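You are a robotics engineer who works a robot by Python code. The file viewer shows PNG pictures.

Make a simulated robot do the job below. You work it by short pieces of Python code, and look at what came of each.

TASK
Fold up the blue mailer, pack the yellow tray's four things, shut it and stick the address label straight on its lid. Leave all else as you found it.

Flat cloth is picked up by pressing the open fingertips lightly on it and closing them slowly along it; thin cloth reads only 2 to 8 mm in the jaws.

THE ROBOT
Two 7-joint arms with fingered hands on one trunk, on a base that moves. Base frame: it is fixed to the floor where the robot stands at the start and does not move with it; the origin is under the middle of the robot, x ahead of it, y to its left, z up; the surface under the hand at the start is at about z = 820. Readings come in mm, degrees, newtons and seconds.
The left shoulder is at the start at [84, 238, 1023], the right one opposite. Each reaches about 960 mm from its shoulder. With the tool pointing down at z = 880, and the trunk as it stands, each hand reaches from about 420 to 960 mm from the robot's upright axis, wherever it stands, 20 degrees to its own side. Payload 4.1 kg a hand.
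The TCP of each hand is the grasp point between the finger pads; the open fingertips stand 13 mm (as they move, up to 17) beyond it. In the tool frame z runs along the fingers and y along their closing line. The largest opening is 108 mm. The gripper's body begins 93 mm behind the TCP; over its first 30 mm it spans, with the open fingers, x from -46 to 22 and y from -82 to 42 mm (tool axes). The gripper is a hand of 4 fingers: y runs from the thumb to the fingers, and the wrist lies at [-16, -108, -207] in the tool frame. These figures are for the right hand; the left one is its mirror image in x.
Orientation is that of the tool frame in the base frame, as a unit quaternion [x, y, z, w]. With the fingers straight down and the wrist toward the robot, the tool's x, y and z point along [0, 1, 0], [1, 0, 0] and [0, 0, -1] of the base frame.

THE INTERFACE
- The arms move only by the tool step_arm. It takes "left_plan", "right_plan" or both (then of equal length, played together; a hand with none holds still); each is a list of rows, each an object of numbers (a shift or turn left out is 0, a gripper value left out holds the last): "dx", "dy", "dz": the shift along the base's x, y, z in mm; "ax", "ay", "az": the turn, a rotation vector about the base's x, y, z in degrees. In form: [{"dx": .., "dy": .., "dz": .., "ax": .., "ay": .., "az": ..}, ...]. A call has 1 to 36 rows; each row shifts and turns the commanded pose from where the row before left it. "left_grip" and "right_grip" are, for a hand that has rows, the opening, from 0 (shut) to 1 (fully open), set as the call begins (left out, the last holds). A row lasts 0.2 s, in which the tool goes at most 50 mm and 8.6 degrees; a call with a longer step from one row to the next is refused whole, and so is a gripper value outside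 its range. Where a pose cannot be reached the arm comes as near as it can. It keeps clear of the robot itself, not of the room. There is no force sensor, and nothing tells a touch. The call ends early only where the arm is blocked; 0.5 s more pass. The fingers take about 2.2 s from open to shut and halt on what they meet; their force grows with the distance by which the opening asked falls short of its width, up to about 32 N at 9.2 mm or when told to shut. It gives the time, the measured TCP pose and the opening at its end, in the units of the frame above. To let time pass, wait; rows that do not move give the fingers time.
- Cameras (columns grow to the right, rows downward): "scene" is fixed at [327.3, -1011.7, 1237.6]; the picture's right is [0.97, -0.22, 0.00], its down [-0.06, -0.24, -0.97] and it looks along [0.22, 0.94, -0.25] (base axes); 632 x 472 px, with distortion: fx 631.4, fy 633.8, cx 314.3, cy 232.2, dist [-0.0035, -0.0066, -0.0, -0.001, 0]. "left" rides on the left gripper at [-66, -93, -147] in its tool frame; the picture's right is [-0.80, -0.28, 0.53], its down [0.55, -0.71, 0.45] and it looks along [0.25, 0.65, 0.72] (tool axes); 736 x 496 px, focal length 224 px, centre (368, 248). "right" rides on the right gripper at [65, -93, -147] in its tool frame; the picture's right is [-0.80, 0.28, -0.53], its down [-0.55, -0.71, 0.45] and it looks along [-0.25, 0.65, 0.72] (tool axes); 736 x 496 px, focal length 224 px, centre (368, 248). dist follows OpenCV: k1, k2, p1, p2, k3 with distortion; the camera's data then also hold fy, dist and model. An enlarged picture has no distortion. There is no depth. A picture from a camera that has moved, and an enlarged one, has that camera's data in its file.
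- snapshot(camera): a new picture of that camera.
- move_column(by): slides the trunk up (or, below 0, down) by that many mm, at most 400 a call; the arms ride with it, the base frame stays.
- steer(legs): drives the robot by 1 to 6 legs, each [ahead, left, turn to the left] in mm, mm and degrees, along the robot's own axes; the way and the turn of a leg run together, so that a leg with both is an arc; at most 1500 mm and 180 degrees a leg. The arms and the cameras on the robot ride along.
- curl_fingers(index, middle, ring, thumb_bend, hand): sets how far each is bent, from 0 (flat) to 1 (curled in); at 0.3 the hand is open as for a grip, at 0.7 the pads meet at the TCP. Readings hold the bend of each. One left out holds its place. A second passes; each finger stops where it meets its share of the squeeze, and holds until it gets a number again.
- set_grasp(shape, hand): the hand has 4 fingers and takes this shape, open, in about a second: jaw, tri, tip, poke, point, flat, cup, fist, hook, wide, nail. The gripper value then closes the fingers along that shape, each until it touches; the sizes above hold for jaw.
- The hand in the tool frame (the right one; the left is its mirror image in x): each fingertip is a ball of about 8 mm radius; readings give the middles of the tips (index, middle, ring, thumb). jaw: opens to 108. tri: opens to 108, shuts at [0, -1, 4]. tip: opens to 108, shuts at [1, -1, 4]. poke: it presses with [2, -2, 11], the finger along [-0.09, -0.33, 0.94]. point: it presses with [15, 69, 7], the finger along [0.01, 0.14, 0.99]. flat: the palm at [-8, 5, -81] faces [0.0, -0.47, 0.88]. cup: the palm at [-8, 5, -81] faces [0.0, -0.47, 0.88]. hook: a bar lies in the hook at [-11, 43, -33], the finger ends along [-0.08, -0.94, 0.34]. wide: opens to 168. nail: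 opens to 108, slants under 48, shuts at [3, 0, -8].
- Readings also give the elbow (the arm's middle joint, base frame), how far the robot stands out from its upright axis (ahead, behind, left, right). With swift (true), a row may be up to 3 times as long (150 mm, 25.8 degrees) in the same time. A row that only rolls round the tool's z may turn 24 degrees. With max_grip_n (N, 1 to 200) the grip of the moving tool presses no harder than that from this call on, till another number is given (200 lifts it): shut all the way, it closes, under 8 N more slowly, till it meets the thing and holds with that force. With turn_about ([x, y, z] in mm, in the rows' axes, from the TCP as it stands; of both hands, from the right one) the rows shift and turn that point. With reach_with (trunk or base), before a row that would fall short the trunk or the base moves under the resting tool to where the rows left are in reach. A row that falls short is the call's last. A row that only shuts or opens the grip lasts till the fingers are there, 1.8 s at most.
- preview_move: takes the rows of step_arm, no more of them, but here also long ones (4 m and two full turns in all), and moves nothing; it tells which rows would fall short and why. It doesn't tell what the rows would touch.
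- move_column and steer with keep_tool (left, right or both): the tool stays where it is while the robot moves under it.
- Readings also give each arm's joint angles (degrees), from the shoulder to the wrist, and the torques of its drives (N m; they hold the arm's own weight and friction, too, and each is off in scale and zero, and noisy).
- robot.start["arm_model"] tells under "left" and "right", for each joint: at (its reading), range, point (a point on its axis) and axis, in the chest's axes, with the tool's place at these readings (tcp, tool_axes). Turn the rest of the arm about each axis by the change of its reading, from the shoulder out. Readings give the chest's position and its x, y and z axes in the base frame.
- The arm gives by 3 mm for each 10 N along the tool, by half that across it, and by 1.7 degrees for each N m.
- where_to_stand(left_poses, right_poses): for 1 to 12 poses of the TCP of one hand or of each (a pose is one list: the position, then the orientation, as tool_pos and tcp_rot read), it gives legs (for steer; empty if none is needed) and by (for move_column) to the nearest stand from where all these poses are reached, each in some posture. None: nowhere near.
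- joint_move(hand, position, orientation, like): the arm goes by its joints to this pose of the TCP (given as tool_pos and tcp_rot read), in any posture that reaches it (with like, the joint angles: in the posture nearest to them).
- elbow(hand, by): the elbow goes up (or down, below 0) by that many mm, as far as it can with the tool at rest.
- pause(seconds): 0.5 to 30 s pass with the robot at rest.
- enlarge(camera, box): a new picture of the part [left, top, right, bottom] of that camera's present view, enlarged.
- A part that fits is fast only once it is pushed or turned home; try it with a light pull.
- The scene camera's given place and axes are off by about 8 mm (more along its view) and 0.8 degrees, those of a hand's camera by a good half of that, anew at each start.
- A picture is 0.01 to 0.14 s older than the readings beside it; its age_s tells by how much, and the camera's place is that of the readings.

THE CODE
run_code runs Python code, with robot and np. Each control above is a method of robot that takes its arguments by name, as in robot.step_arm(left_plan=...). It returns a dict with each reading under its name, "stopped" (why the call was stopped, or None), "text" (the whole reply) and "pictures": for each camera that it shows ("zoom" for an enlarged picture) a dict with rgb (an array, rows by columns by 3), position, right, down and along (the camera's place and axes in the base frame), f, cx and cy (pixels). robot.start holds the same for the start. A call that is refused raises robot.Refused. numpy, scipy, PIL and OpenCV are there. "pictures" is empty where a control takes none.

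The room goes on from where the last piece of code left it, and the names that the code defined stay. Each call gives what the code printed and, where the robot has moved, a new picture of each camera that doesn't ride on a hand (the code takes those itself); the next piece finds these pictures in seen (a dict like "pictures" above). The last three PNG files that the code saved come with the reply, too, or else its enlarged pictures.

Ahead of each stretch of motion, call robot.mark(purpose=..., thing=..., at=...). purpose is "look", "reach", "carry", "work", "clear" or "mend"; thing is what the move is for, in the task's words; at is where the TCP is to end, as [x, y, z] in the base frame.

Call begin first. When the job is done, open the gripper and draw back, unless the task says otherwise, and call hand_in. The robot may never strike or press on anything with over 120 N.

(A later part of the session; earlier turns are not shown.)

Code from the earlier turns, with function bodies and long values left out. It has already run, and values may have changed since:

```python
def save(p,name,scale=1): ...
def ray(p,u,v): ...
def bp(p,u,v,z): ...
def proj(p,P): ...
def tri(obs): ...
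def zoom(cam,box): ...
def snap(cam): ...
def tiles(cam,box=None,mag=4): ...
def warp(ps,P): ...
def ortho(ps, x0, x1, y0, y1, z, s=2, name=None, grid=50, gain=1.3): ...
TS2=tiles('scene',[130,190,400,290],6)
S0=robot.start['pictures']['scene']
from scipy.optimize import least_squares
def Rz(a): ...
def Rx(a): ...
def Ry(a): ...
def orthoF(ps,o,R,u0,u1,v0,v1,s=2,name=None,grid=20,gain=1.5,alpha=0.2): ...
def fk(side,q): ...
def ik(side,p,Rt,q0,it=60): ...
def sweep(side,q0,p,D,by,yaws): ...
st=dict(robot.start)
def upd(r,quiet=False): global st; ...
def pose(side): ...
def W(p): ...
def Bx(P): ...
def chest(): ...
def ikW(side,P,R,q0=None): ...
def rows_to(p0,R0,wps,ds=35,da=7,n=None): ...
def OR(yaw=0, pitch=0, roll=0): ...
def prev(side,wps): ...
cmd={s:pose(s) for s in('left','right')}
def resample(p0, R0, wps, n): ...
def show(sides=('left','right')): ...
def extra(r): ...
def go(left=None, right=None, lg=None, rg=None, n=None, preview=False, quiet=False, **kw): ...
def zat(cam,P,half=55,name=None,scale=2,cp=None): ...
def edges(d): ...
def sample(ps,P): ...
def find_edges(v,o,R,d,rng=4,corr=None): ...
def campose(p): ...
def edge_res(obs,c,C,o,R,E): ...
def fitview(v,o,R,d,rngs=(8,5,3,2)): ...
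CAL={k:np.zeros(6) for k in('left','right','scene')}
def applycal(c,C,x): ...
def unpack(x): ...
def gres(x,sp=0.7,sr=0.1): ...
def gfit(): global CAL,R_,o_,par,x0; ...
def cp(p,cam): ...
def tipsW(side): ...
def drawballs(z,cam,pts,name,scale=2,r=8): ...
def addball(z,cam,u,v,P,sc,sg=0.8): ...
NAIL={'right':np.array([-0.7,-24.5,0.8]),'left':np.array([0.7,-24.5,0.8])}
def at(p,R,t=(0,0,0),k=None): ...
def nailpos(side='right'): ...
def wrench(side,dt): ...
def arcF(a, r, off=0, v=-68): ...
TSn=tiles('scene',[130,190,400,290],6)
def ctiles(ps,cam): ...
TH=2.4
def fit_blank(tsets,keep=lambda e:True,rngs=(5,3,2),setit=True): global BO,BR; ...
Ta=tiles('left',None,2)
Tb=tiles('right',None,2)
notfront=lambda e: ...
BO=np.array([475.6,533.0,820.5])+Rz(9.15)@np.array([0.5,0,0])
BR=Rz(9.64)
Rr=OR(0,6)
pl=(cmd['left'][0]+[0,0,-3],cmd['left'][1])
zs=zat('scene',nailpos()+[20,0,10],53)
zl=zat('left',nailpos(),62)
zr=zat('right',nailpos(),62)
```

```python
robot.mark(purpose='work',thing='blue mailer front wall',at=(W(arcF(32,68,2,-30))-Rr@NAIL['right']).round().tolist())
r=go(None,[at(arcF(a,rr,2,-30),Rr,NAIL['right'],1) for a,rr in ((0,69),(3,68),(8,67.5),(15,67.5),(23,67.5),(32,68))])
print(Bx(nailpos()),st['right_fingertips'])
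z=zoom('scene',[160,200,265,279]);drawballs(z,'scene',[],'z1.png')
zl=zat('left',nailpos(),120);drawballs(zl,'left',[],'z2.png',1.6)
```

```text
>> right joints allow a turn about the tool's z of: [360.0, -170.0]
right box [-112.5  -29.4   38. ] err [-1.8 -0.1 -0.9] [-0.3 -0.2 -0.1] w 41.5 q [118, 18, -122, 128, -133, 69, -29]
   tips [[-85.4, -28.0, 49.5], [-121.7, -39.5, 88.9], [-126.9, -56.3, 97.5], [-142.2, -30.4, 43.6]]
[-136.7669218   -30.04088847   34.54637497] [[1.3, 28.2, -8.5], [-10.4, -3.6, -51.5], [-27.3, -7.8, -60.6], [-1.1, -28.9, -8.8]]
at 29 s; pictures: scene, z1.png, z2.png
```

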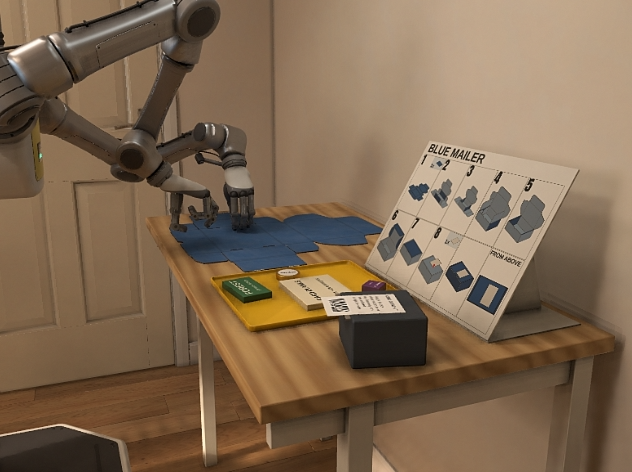

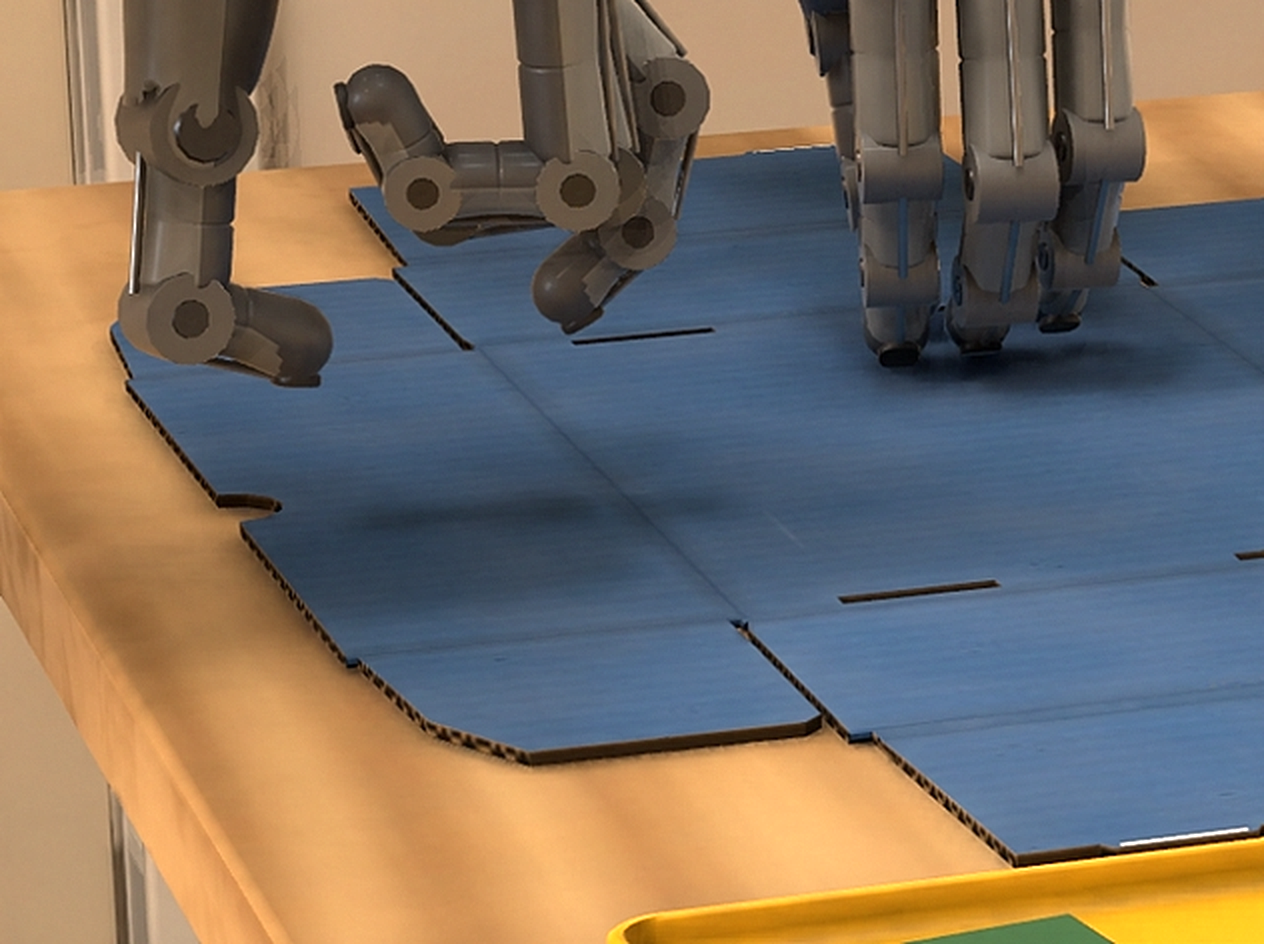

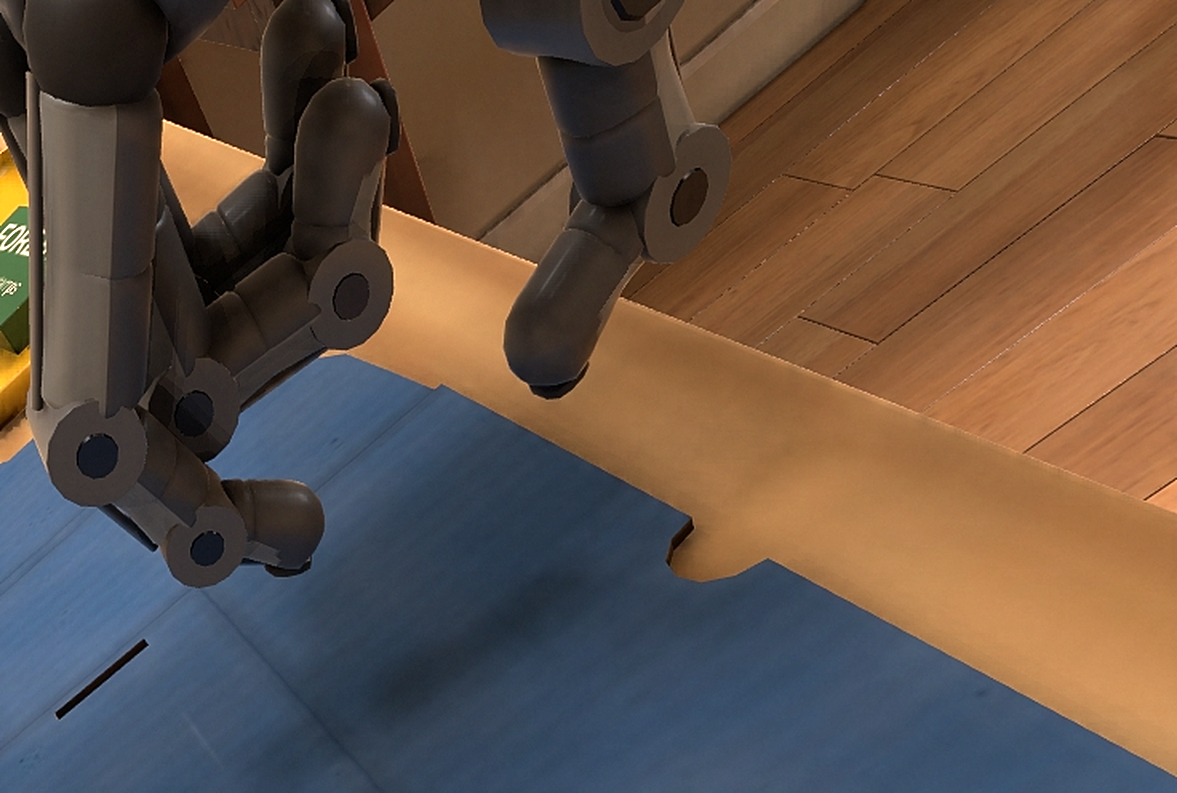

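```python
robot.mark(purpose='reach',thing='blue mailer',at=W([10,38,11]).round().tolist())
Rl=OR(-90,-0.8)
r=go([at([14,74,22],Rl,k=2),at([10,38,22],Rl,k=5),at([10,38,16],Rl,k=1),at([10,38,10.5],Rl,k=2)],[at([-150,-85,40],Rr,NAIL['right'],10)],lg=0.88)
print(st['left_fingertips'])
z=zoom('scene',[150,180,290,285]);drawballs(z,'scene',[],'z1.png')
zr=zat('right',pose('left')[0],120);drawballs(zr,'right',[],'z2.png',1.6)
```

```text
>> left joints allow a turn about the tool's z of: [170.0, -110.0]
  >> right joints allow a turn about the tool's z of: [280.0, -30.0]
left box [ 9.8 36.4 13.9] err [-0.2 -1.6  3.4] [-1.1 -0.4 -0.1] w 93.8 q [45, 33, -43, 107, 74, -76, -25]
   tips [[0.5, -19.4, 9.8], [18.5, -18.9, 10.3], [37.5, -17.8, 13.0], [17.0, 90.7, 11.2]]
right box [-125.8  -84.7   41.2] err [-0.  -0.4 -2.2] [-0.2 -0.2  0. ] w 41.5 q [117, 23, -125, 136, -139, 72, -26]
   tips [[-98.6, -83.4, 52.7], [-134.9, -94.9, 92.1], [-140.0, -111.8, 100.7], [-155.4, -85.8, 46.8]]
[[-9.3, 55.8, 4.3], [8.8, 55.3, 3.9], [27.8, 54.1, 1.4], [7.0, -54.3, 2.5]]
at 32 s; pictures: scene, z1.png, z2.png
```

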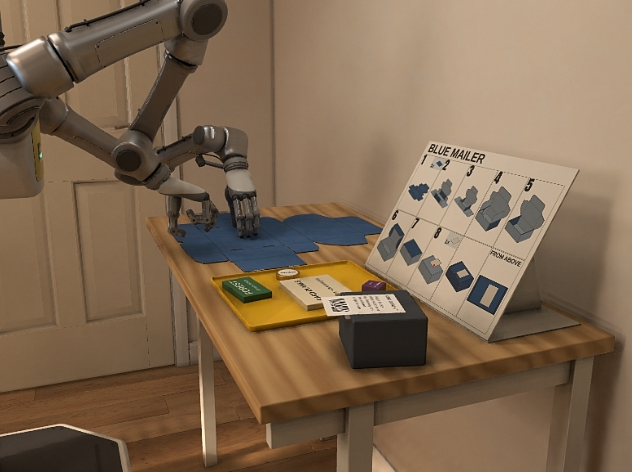

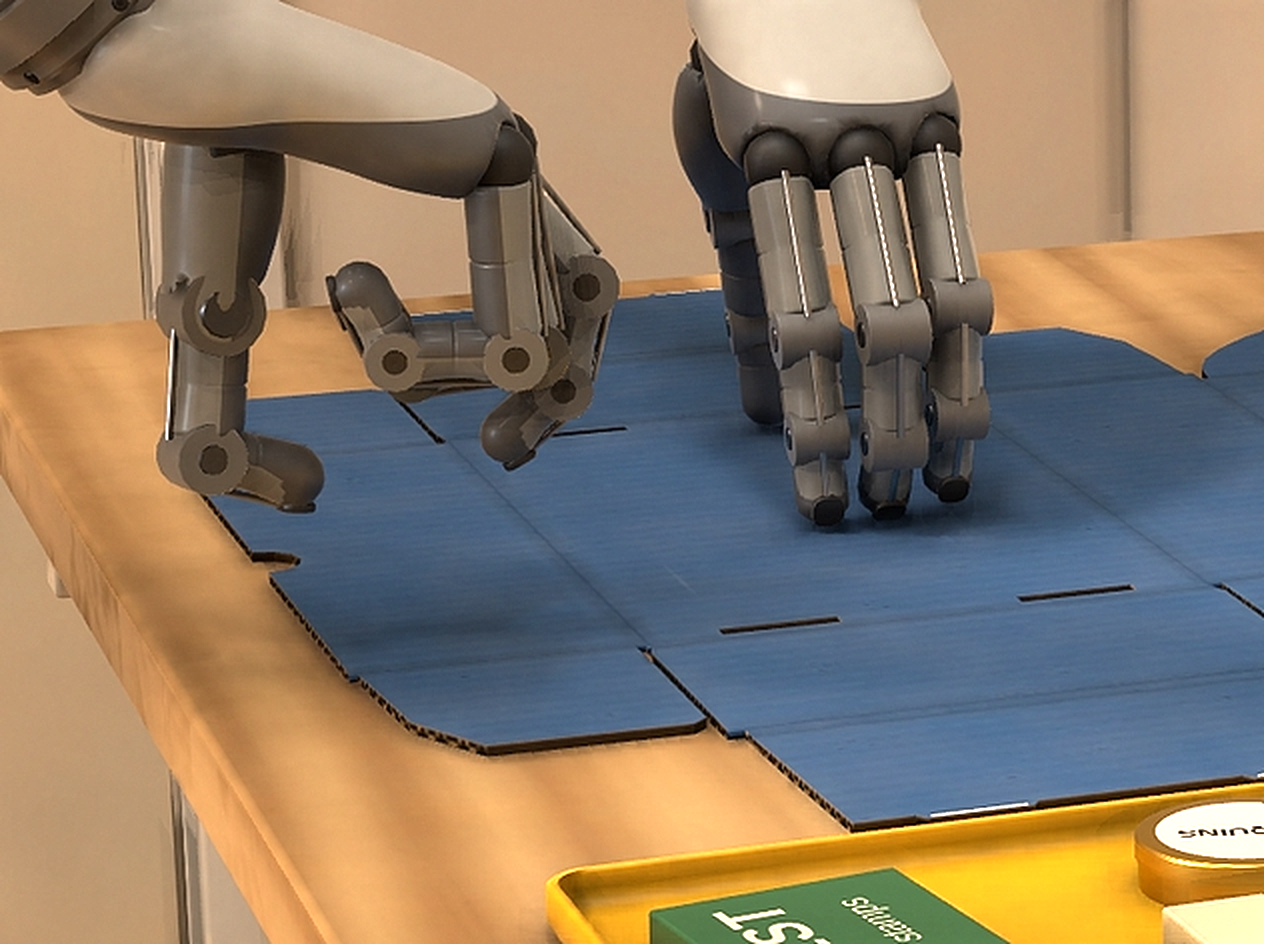

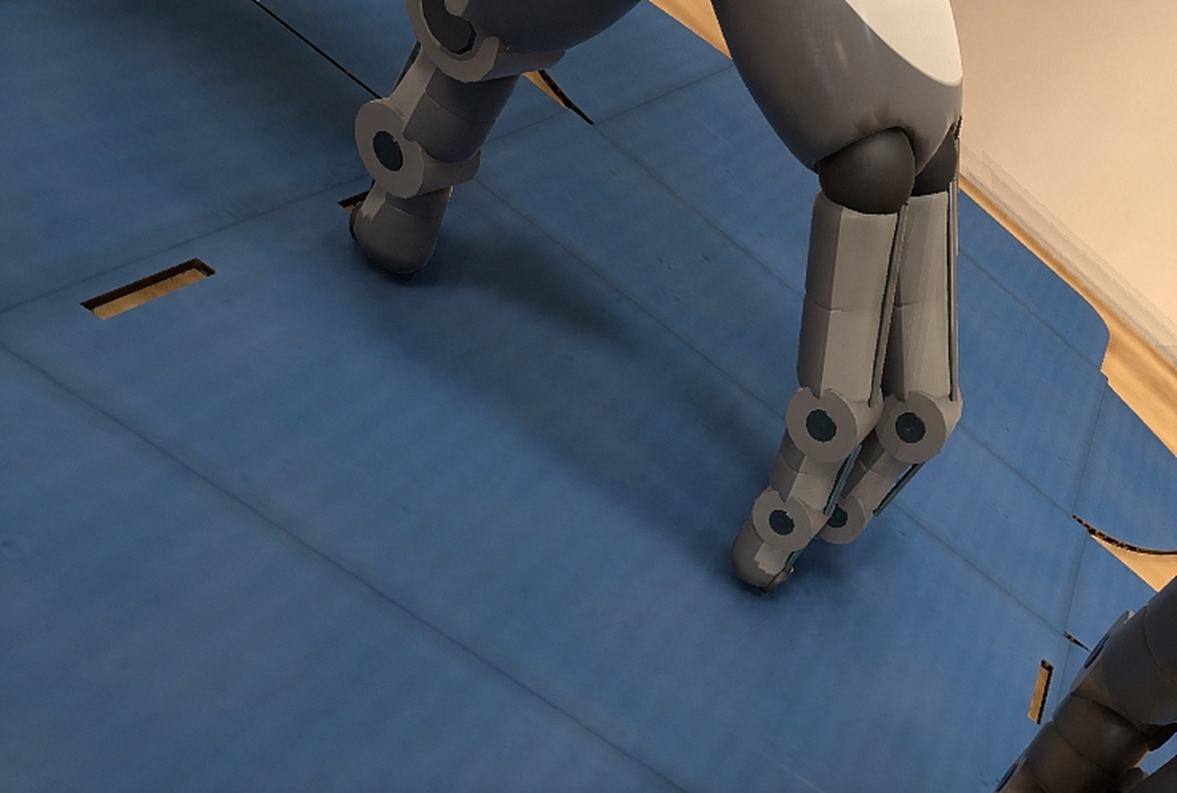

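```python
def steer(legs,**kw):
    a=np.array(st['robot x, y, heading'])
    r=upd(robot.steer(legs=legs,**kw));extra(r)
    b=np.array(st['robot x, y, heading']);print('base',a,b)
    Rd=Rz(b[2]-a[2]);T=lambda p: Rd@(p-np.r_[a[:2],0])+np.r_[b[:2],0]
    for s in cmd:
        if kw.get('keep_tool') in (s,'both'): continue
        cmd[s]=(T(cmd[s][0]),Rd@cmd[s][1])
    return T,Rd
robot.mark(purpose='carry',thing='blue mailer',at=W([10-138,38+171,12]).round().tolist())
T,Rd=steer([[-138,171,0]])
BO=T(BO);BR=Rd@BR;show()
z=zoom('scene',[90,170,330,290]);drawballs(z,'scene',[],'z1.png')
Tb=tiles('right',None,2)
orthoF(ctiles(Tb,'right'),BO+[0,0,TH],BR,-200,400,-330,330,s=2,name='o1.png',grid=50);
```

```text
base [-85.9 438.8   9.5] [-251.2  587.3    9.6]
left box [10.6 31.2 13.4] err [ 0.6 -6.8  2.9] [-1.3 -0.5 -0.2] w 93.3 q [45, 33, -42, 107, 75, -76, -26]
   tips [[3.0, -23.9, 9.4], [19.2, -24.2, 10.1], [38.2, -23.0, 12.7], [16.5, 85.7, 10.4]]
right box [-126.3  -89.1   40.5] err [-0.6 -4.8 -2.9] [-0.2 -0.2 -0.1] w 41.5 q [117, 23, -125, 136, -139, 72, -26]
   tips [[-99.2, -87.8, 52.0], [-135.4, -99.3, 91.4], [-140.6, -116.2, 100.0], [-156.0, -90.1, 46.1]]
at 34 s; pictures: scene, z1.png, o1.png
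```

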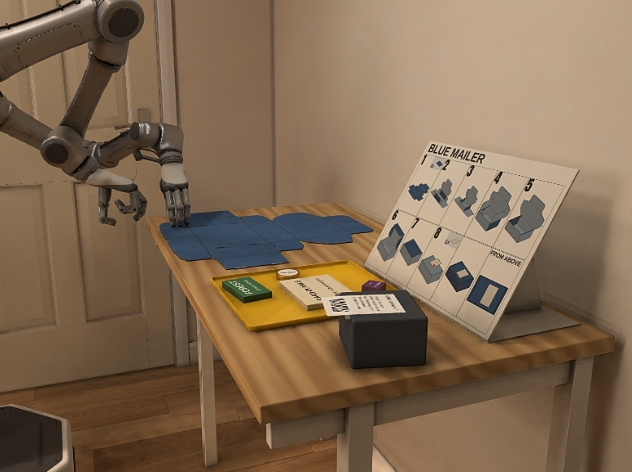

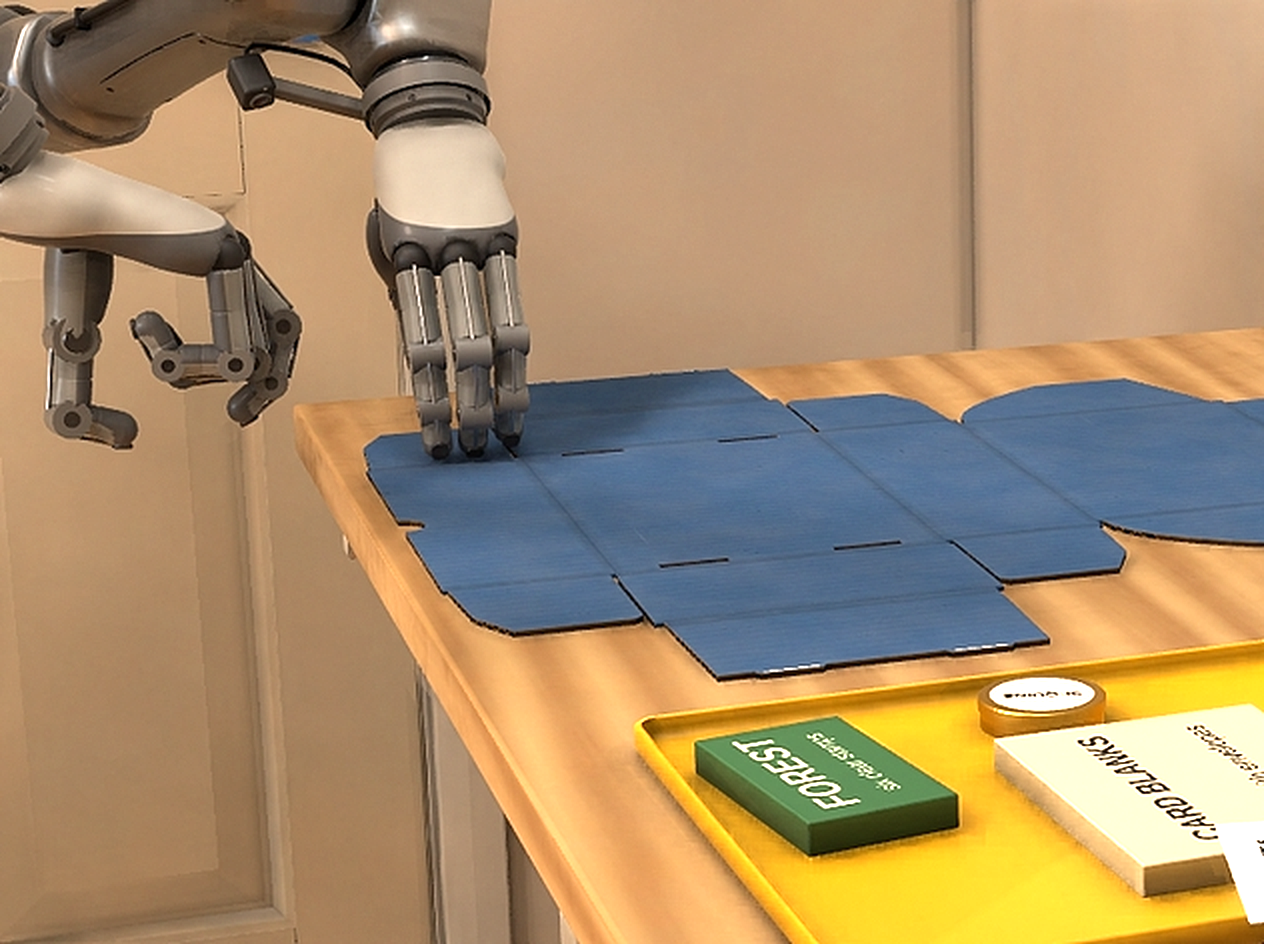

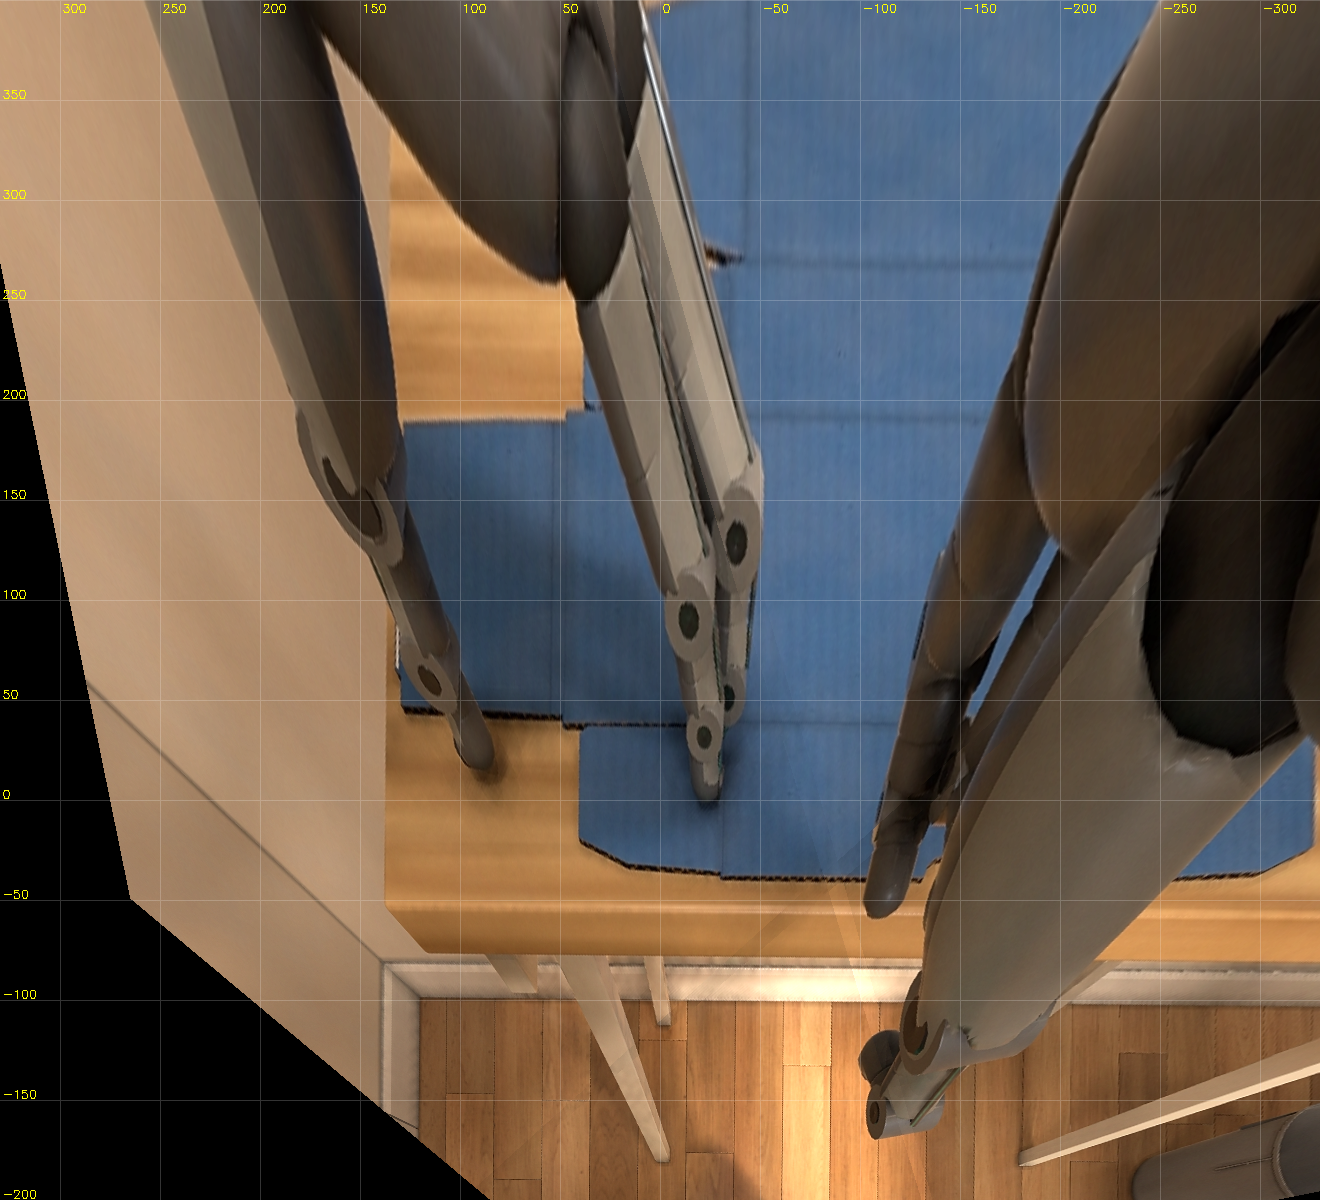

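```python
BO=BO+BR@np.array([114,-143,0])
TSn=tiles('scene',[130,190,400,290],6)
fit_blank([('scene',TSn)],rngs=(10,6,3,2))
print(BO,st['robot x, y, heading'],Bx(np.r_[st['robot x, y, heading'][:2],820]))
orthoF(ctiles(TSn,'scene'),BO+[0,0,TH],BR,-220,440,-330,330,s=1.8,name='o1.png',grid=50);
r=upd(robot.pause(seconds=0.5));show()
```

```text
n [179] med 0.3 shift [ 1.8 -2.7] yaw 9.08
[449.37314338 558.54140175 820.5       ] [-251.2, 587.3, 9.6] [-6.87255014e+02  1.38961621e+02 -5.00000000e-01]
left box [-107.8  175.    15.2] err [ 0.1 -7.5  4.7] [-1.6 -0.5 -0.3] w 93.5 q [45, 33, -42, 107, 75, -76, -26]
   tips [[-114.9, 119.8, 11.5], [-97.8, 123.2, 10.9], [-79.7, 121.0, 14.8], [-102.4, 229.6, 11.8]]
right box [-242.2   53.9   40.5] err [-0.  -4.8 -2.9] [-0.2 -0.2 -0.1] w 41.5 q [117, 23, -125, 136, -139, 72, -26]
   tips [[-215.1, 55.5, 52.0], [-251.2, 43.5, 91.4], [-256.2, 26.6, 100.0], [-271.9, 52.5, 46.1]]
at 35 s; pictures: scene, o1.png
```

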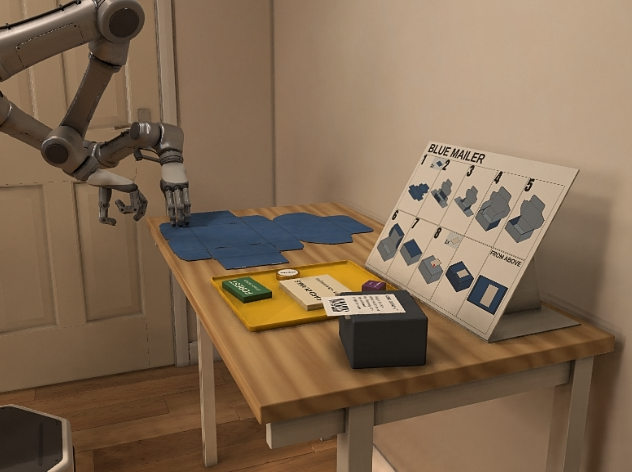

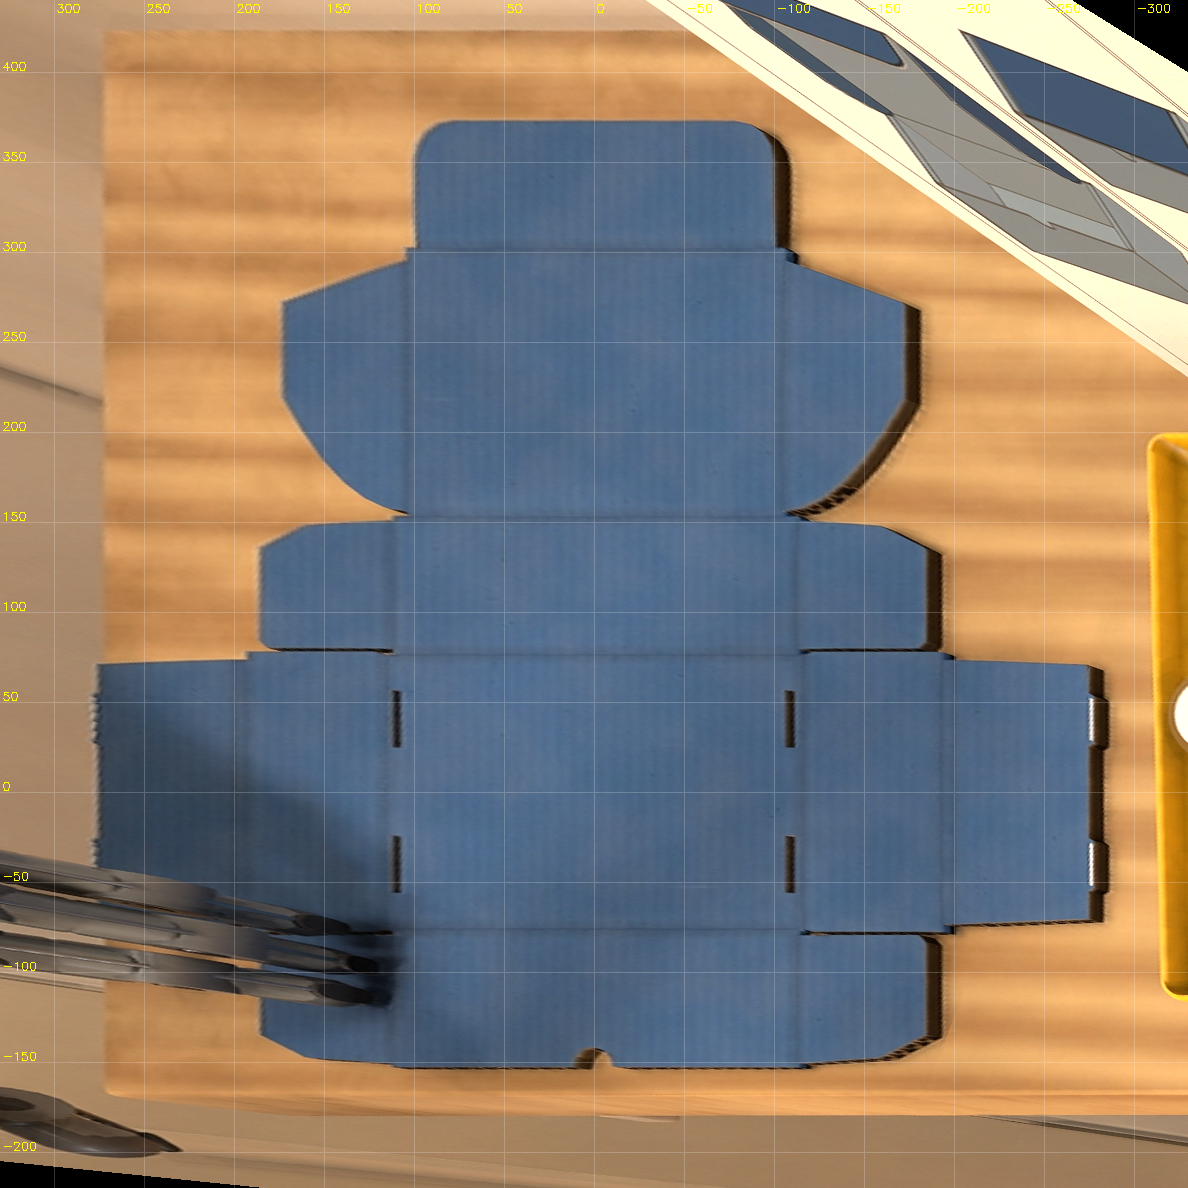

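```python
cmd['right']=(pose('right')[0],cmd['right'][1])
cmd['left']=(cmd['left'][0]+BR@np.array([0,-5.5,1.0]),cmd['left'][1])
robot.mark(purpose='mend',thing='blue mailer',at=W([12,42,10]).round().tolist())
Rl=OR(-90,9);TB=np.array([2,-20.5,3.])
p0=Bx(cmd['left'][0])
r=go([at(p0+[0,0,22],cmd['left'][1],k=2),at([15,60,26],Rl,TB,6),at([15,60,13],Rl,TB,2),at([15,60,6.5],Rl,TB,2)],None,lg=0.23)
print(st['left_fingertips'])
robot.mark(purpose='carry',thing='blue mailer',at=W([15-116,42+142,10]).round().tolist())
r=go([at([15-25,60+31,6.5],Rl,TB,4)],None)
TSn=tiles('scene',[130,190,400,290],6)
BO0=BO.copy();BR0=BR.copy()
orthoF(ctiles(TSn,'scene'),BO+[0,0,TH],BR,-220,440,-330,330,s=1.5,name='o1.png',grid=50);
zr=zat('right',pose('left')[0],90);drawballs(zr,'right',[],'z2.png',1.6)
```

```text
>> left joints allow a turn about the tool's z of: [30.0, -110.0]
left box [14.9 39.9 19.4] err [ 1.9 -0.3  6.7] [-1.1 -0.7 -0. ] w 25.4 q [61, 13, -41, 67, 81, -68, -45]
   tips [[6.9, 19.7, 18.6], [24.9, 19.0, 19.5], [41.6, 18.6, 22.4], [15.8, 58.8, 12.7]]
[[-8.0, 19.8, 4.2], [10.0, 20.6, 3.7], [26.7, 21.4, 1.1], [0.8, -19.8, 3.3]]
  >> left joints allow a turn about the tool's z of: [50.0, -110.0]
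left box [-10.1  68.3  17.9] err [ 1.9 -2.9  5.2] [-1.3 -0.8 -0.1] w 26.6 q [56, 18, -41, 78, 80, -69, -41]
   tips [[-18.2, 48.1, 17.2], [-0.2, 47.4, 18.1], [16.5, 47.0, 21.0], [-9.4, 86.6, 12.2]]
at 39 s; pictures: scene, o1.png, z2.png
```

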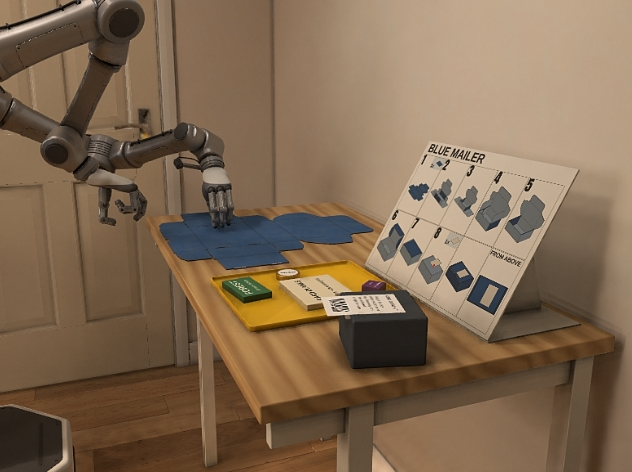

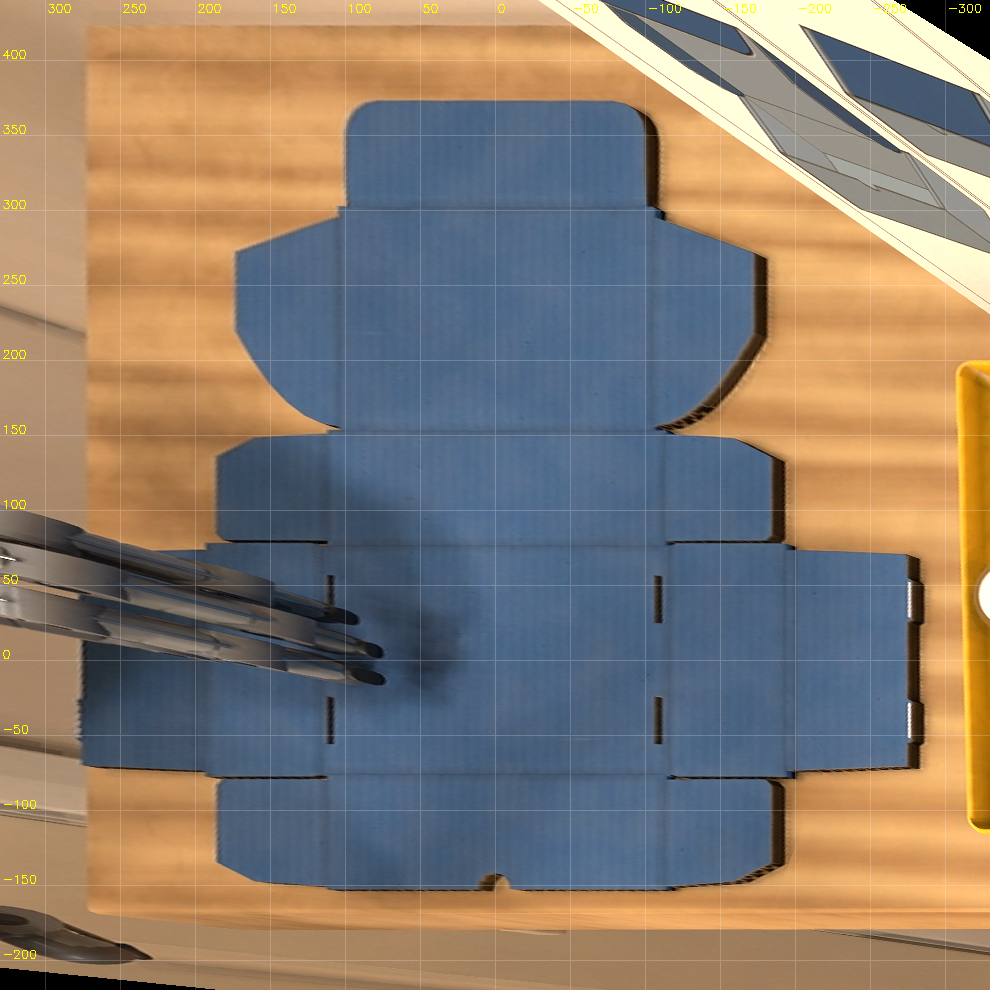

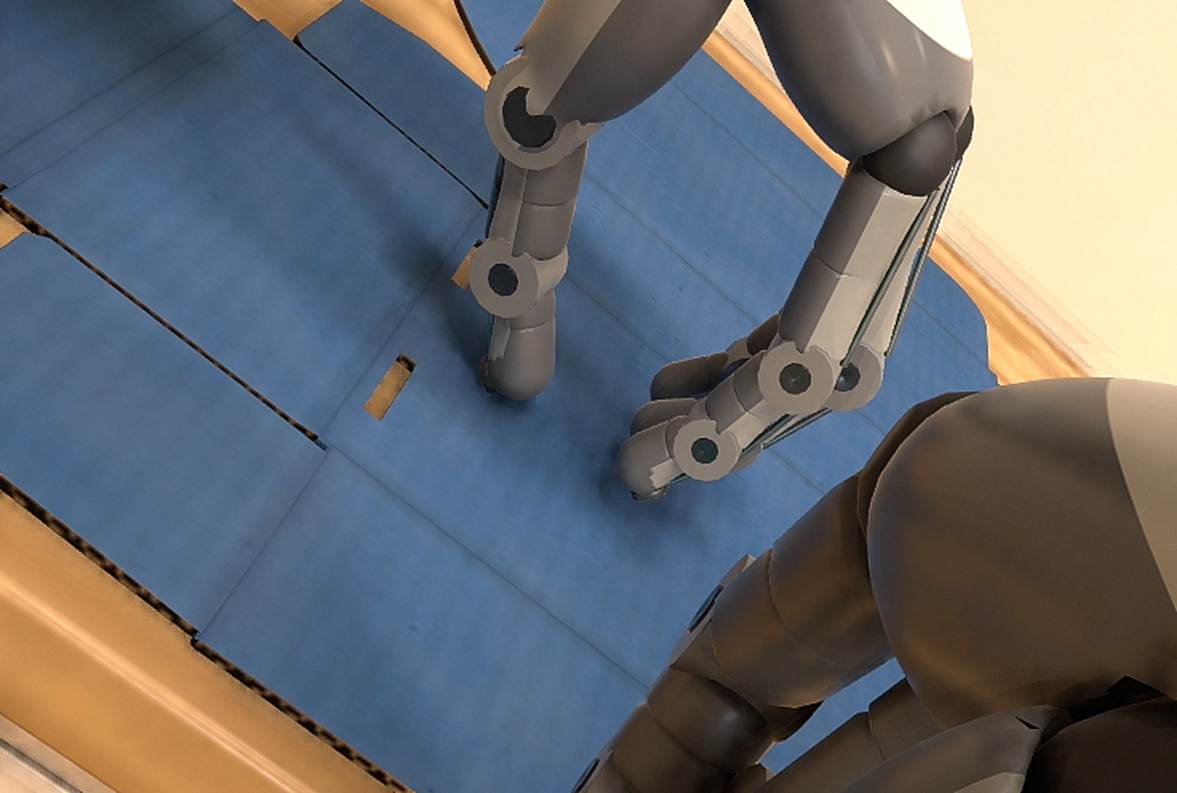

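```python
LOG=[]
_upd=upd
def upd(r,quiet=False):
    _upd(r);LOG.append({k:v for k,v in r.items() if k not in('pictures','text')});return r
print(st['left_fingertips'],st['left_joint torques'])
def dF(side,t0): return wrench(side,np.array(st[side+'_joint torques'])-t0).round(1)
t0=np.array(st['left_joint torques'])
r=go([(cmd['left'][0]+[0,0,-4],cmd['left'][1],2)],None)
print(st['left_fingertips'],st['left_joint torques'],dF('left',t0))
zs=zat('scene',tipsW('left')[3],53);drawballs(zs,'scene',tipsW('left'),'z1.png')
zr=zat('right',tipsW('left')[3],62);drawballs(zr,'right',tipsW('left'),'z2.png',1.6)
```

```text
[[-8.0, 19.8, 4.2], [10.0, 20.6, 3.7], [26.7, 21.4, 1.1], [0.6, -19.0, 2.3]] [19.41, 3.8, 3.92, 3.77, -0.42, -0.75, 0.05]
  >> left joints allow a turn about the tool's z of: [50.0, -110.0]
left box [-10.2  68.5  18.3] err [ 1.8 -2.7  9.6] [-1.2 -0.8 -0.1] w 25.1 q [56, 18, -41, 78, 80, -69, -41]
   tips [[-18.2, 48.3, 17.6], [-0.2, 47.6, 18.4], [16.4, 47.2, 21.4], [-8.9, 86.4, 11.7]]
[[-8.0, 19.8, 4.2], [10.0, 20.6, 3.7], [26.7, 21.4, 1.1], [1.1, -18.8, 3.3]] [15.26, 3.72, 1.33, 1.8, -0.69, -1.34, -0.07] [ 0.5 -0.7 -7.6]
at 40 s; pictures: scene, z1.png, z2.png
```

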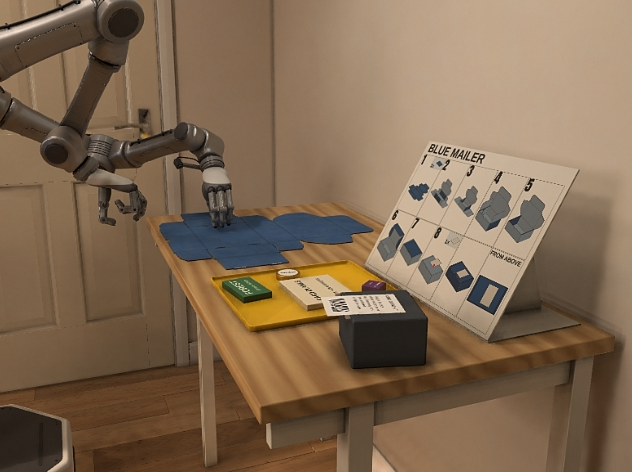

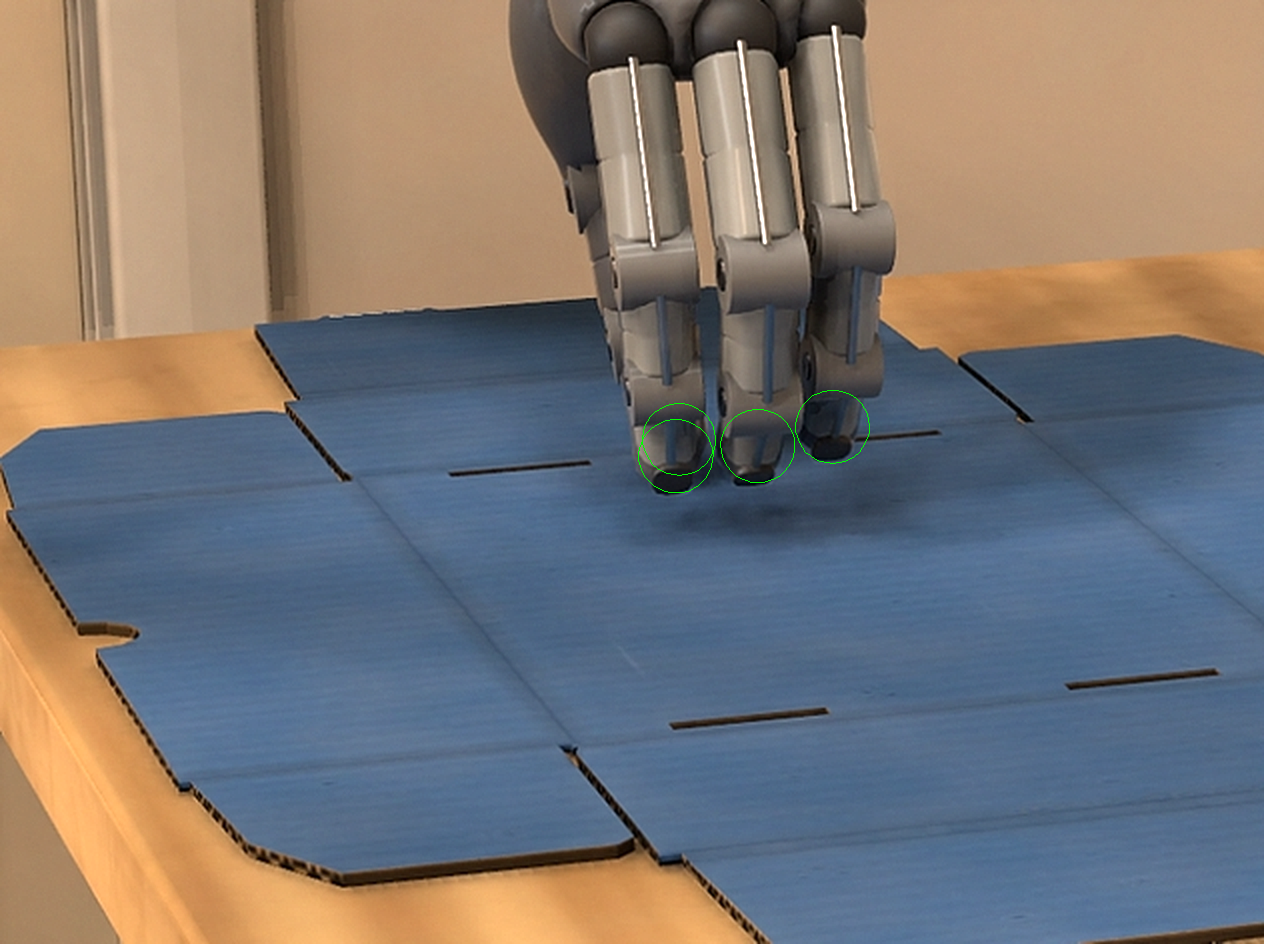

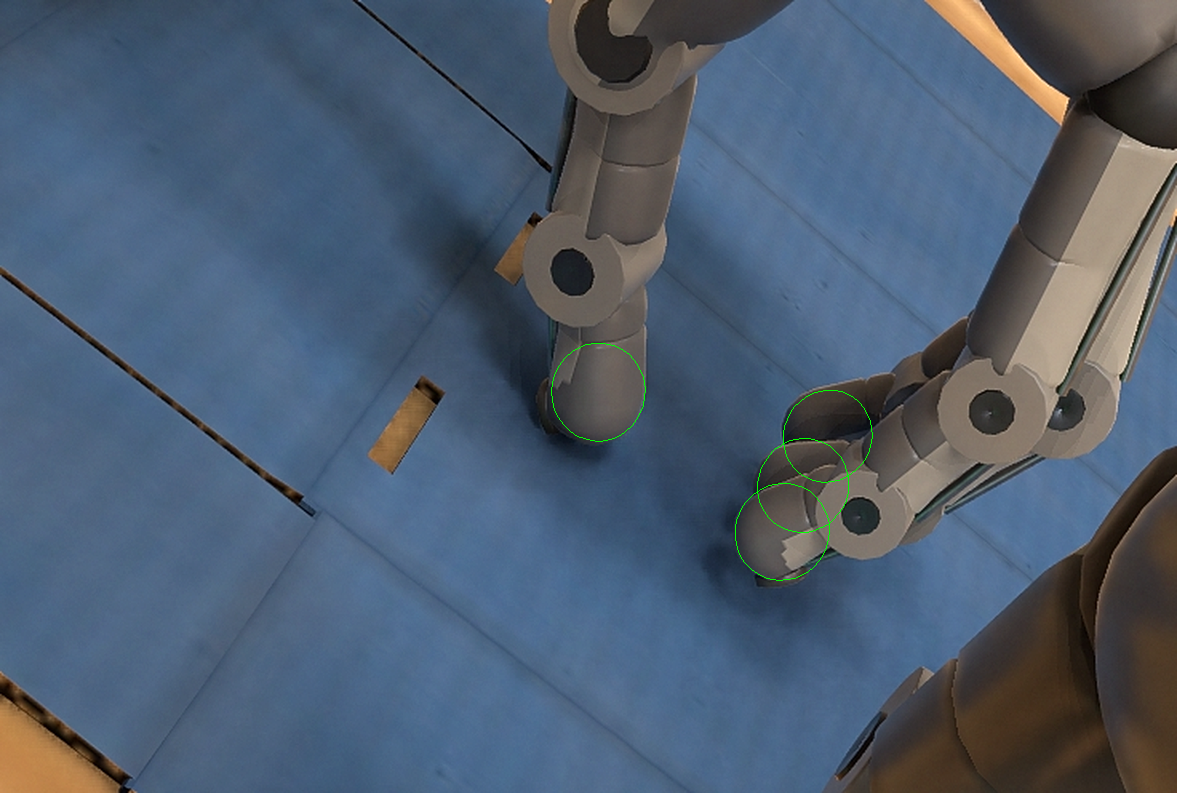

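```python
def sync(*sides):
    for s in sides: cmd[s]=pose(s)
robot.mark(purpose='mend',thing='blue mailer',at=W([30,125,20]).round().tolist())
r=go([(cmd['left'][0]+BR@np.array([8,25,32]),cmd['left'][1],2)],None);sync('left')
r=upd(robot.set_grasp(shape='point',hand='left'));print(st['left_fingertips'],st['left_bend'])
PT={'left':np.array(st['left_fingertips'][0])}
Rl=OR(-90,12)
r=go([at([15,60,17],Rl,PT['left'],3)],None)
t0=np.array(st['left_joint torques'])
zr=zat('right',tipsW('left')[0]+[0,0,40],150);drawballs(zr,'right',tipsW('left'),'z2.png',1.6)
```

```text
>> left joints allow a turn about the tool's z of: [50.0, -150.0]
left box [-4.3 95.8 43.3] err [-0.3 -0.4  2.6] [-1.5 -0.6 -0.2] w 25.2 q [56, 21, -38, 80, 82, -71, -40]
   tips [[-12.4, 75.6, 42.7], [5.6, 74.9, 43.5], [22.3, 74.5, 46.4], [-3.2, 116.2, 37.3]]
[[-15.5, 71.9, -2.4], [10.4, -8.0, -59.5], [27.1, -10.6, -63.4], [-11.5, 37.2, -28.7]] [0.25, 0.98, 0.98, 0.95]
  >> left joints allow a turn about the tool's z of: [30.0, -190.0]
left box [ 3.020e+01  1.299e+02 -1.000e-01] err [-0.3  0.1  0.2] [ 0.2  0.1 -0.2] w 103.6 q [57, 20, -36, 66, 87, -71, -54]
   tips [[14.6, 64.4, 13.5], [41.9, 150.0, 58.2], [57.5, 153.6, 64.6], [19.2, 101.4, 35.2]]
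at 44 s; pictures: scene, z2.png
```

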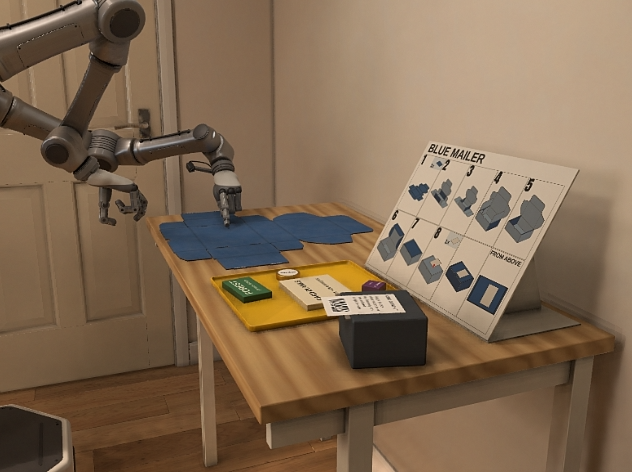

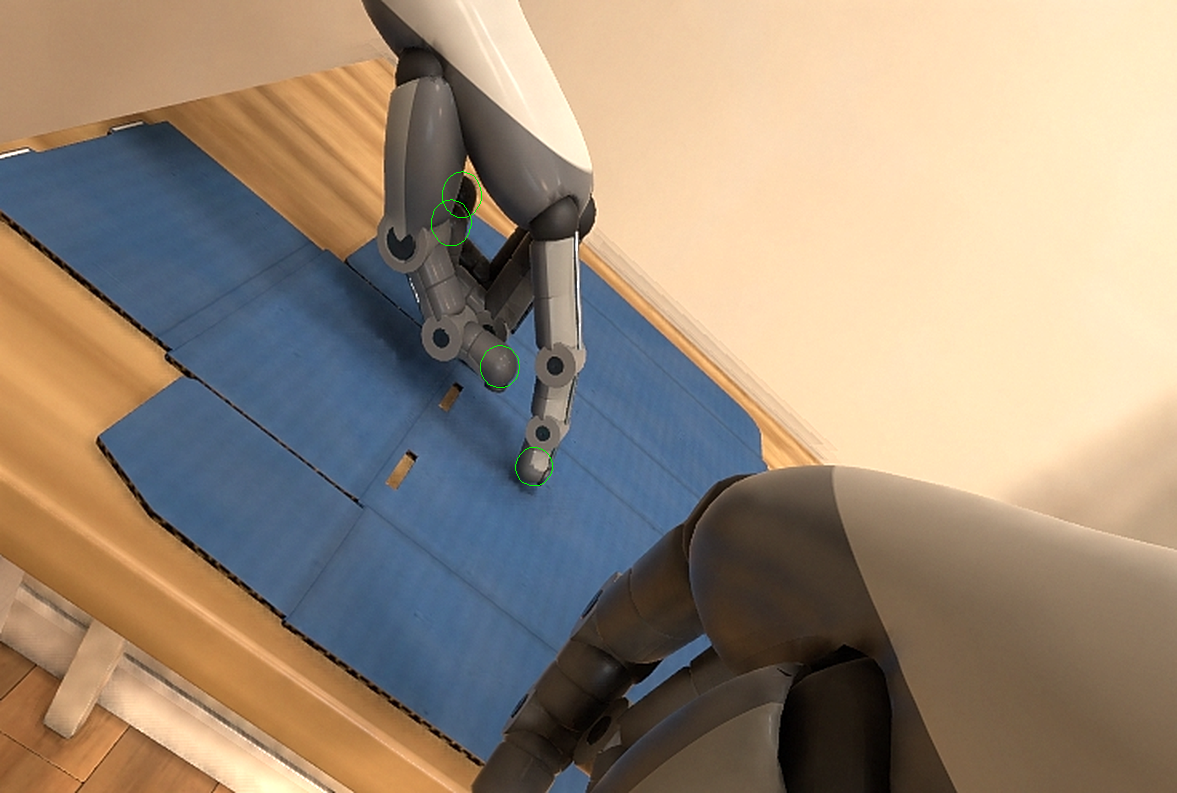

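```python
print(st['left_fingertips']);PT={'left':np.array(st['left_fingertips'][0])}
Rl=OR(-90,22)
robot.mark(purpose='carry',thing='blue mailer',at=(W([15-116,62+142,6])-Rl@PT['left']).round().tolist())
r=go([at([15,62,13],Rl,PT['left'],2),at([15,62,5.5],Rl,PT['left'],2),at([15-25,62+31,5.5],Rl,PT['left'],4)],None)
print(dF('left',t0),st['left_fingertips'])
TSn=tiles('scene',[130,190,400,290],6)
orthoF(ctiles(TSn,'scene'),BO+[0,0,TH],BR,-220,440,-330,330,s=1.5,name='o1.png',grid=50);
zr=zat('right',tipsW('left')[0]+[0,0,20],80);drawballs(zr,'right',tipsW('left'),'z2.png',1.6)
```

```text
[[-15.4, 67.0, 0.2], [11.5, -7.7, -61.2], [27.1, -10.0, -68.3], [-11.0, 35.2, -28.7]]
  >> left joints allow a turn about the tool's z of: [40.0, -180.0]
left box [  4.3 154.7 -18.5] err [-1.1 -0.5  0.9] [-0.1  0.2  0.1] w 0.0 q [48, 22, -30, 72, 93, -70, -60]
   tips [[-10.9, 89.5, 8.9], [15.9, 184.9, 35.3], [31.5, 189.7, 41.0], [-6.5, 132.9, 21.4]]
[-4.9  2.  -2.2] [[-15.4, 70.7, -0.8], [11.5, -7.7, -61.2], [27.1, -10.0, -68.3], [-11.0, 35.2, -28.7]]
at 46 s; pictures: scene, o1.png, z2.png
```

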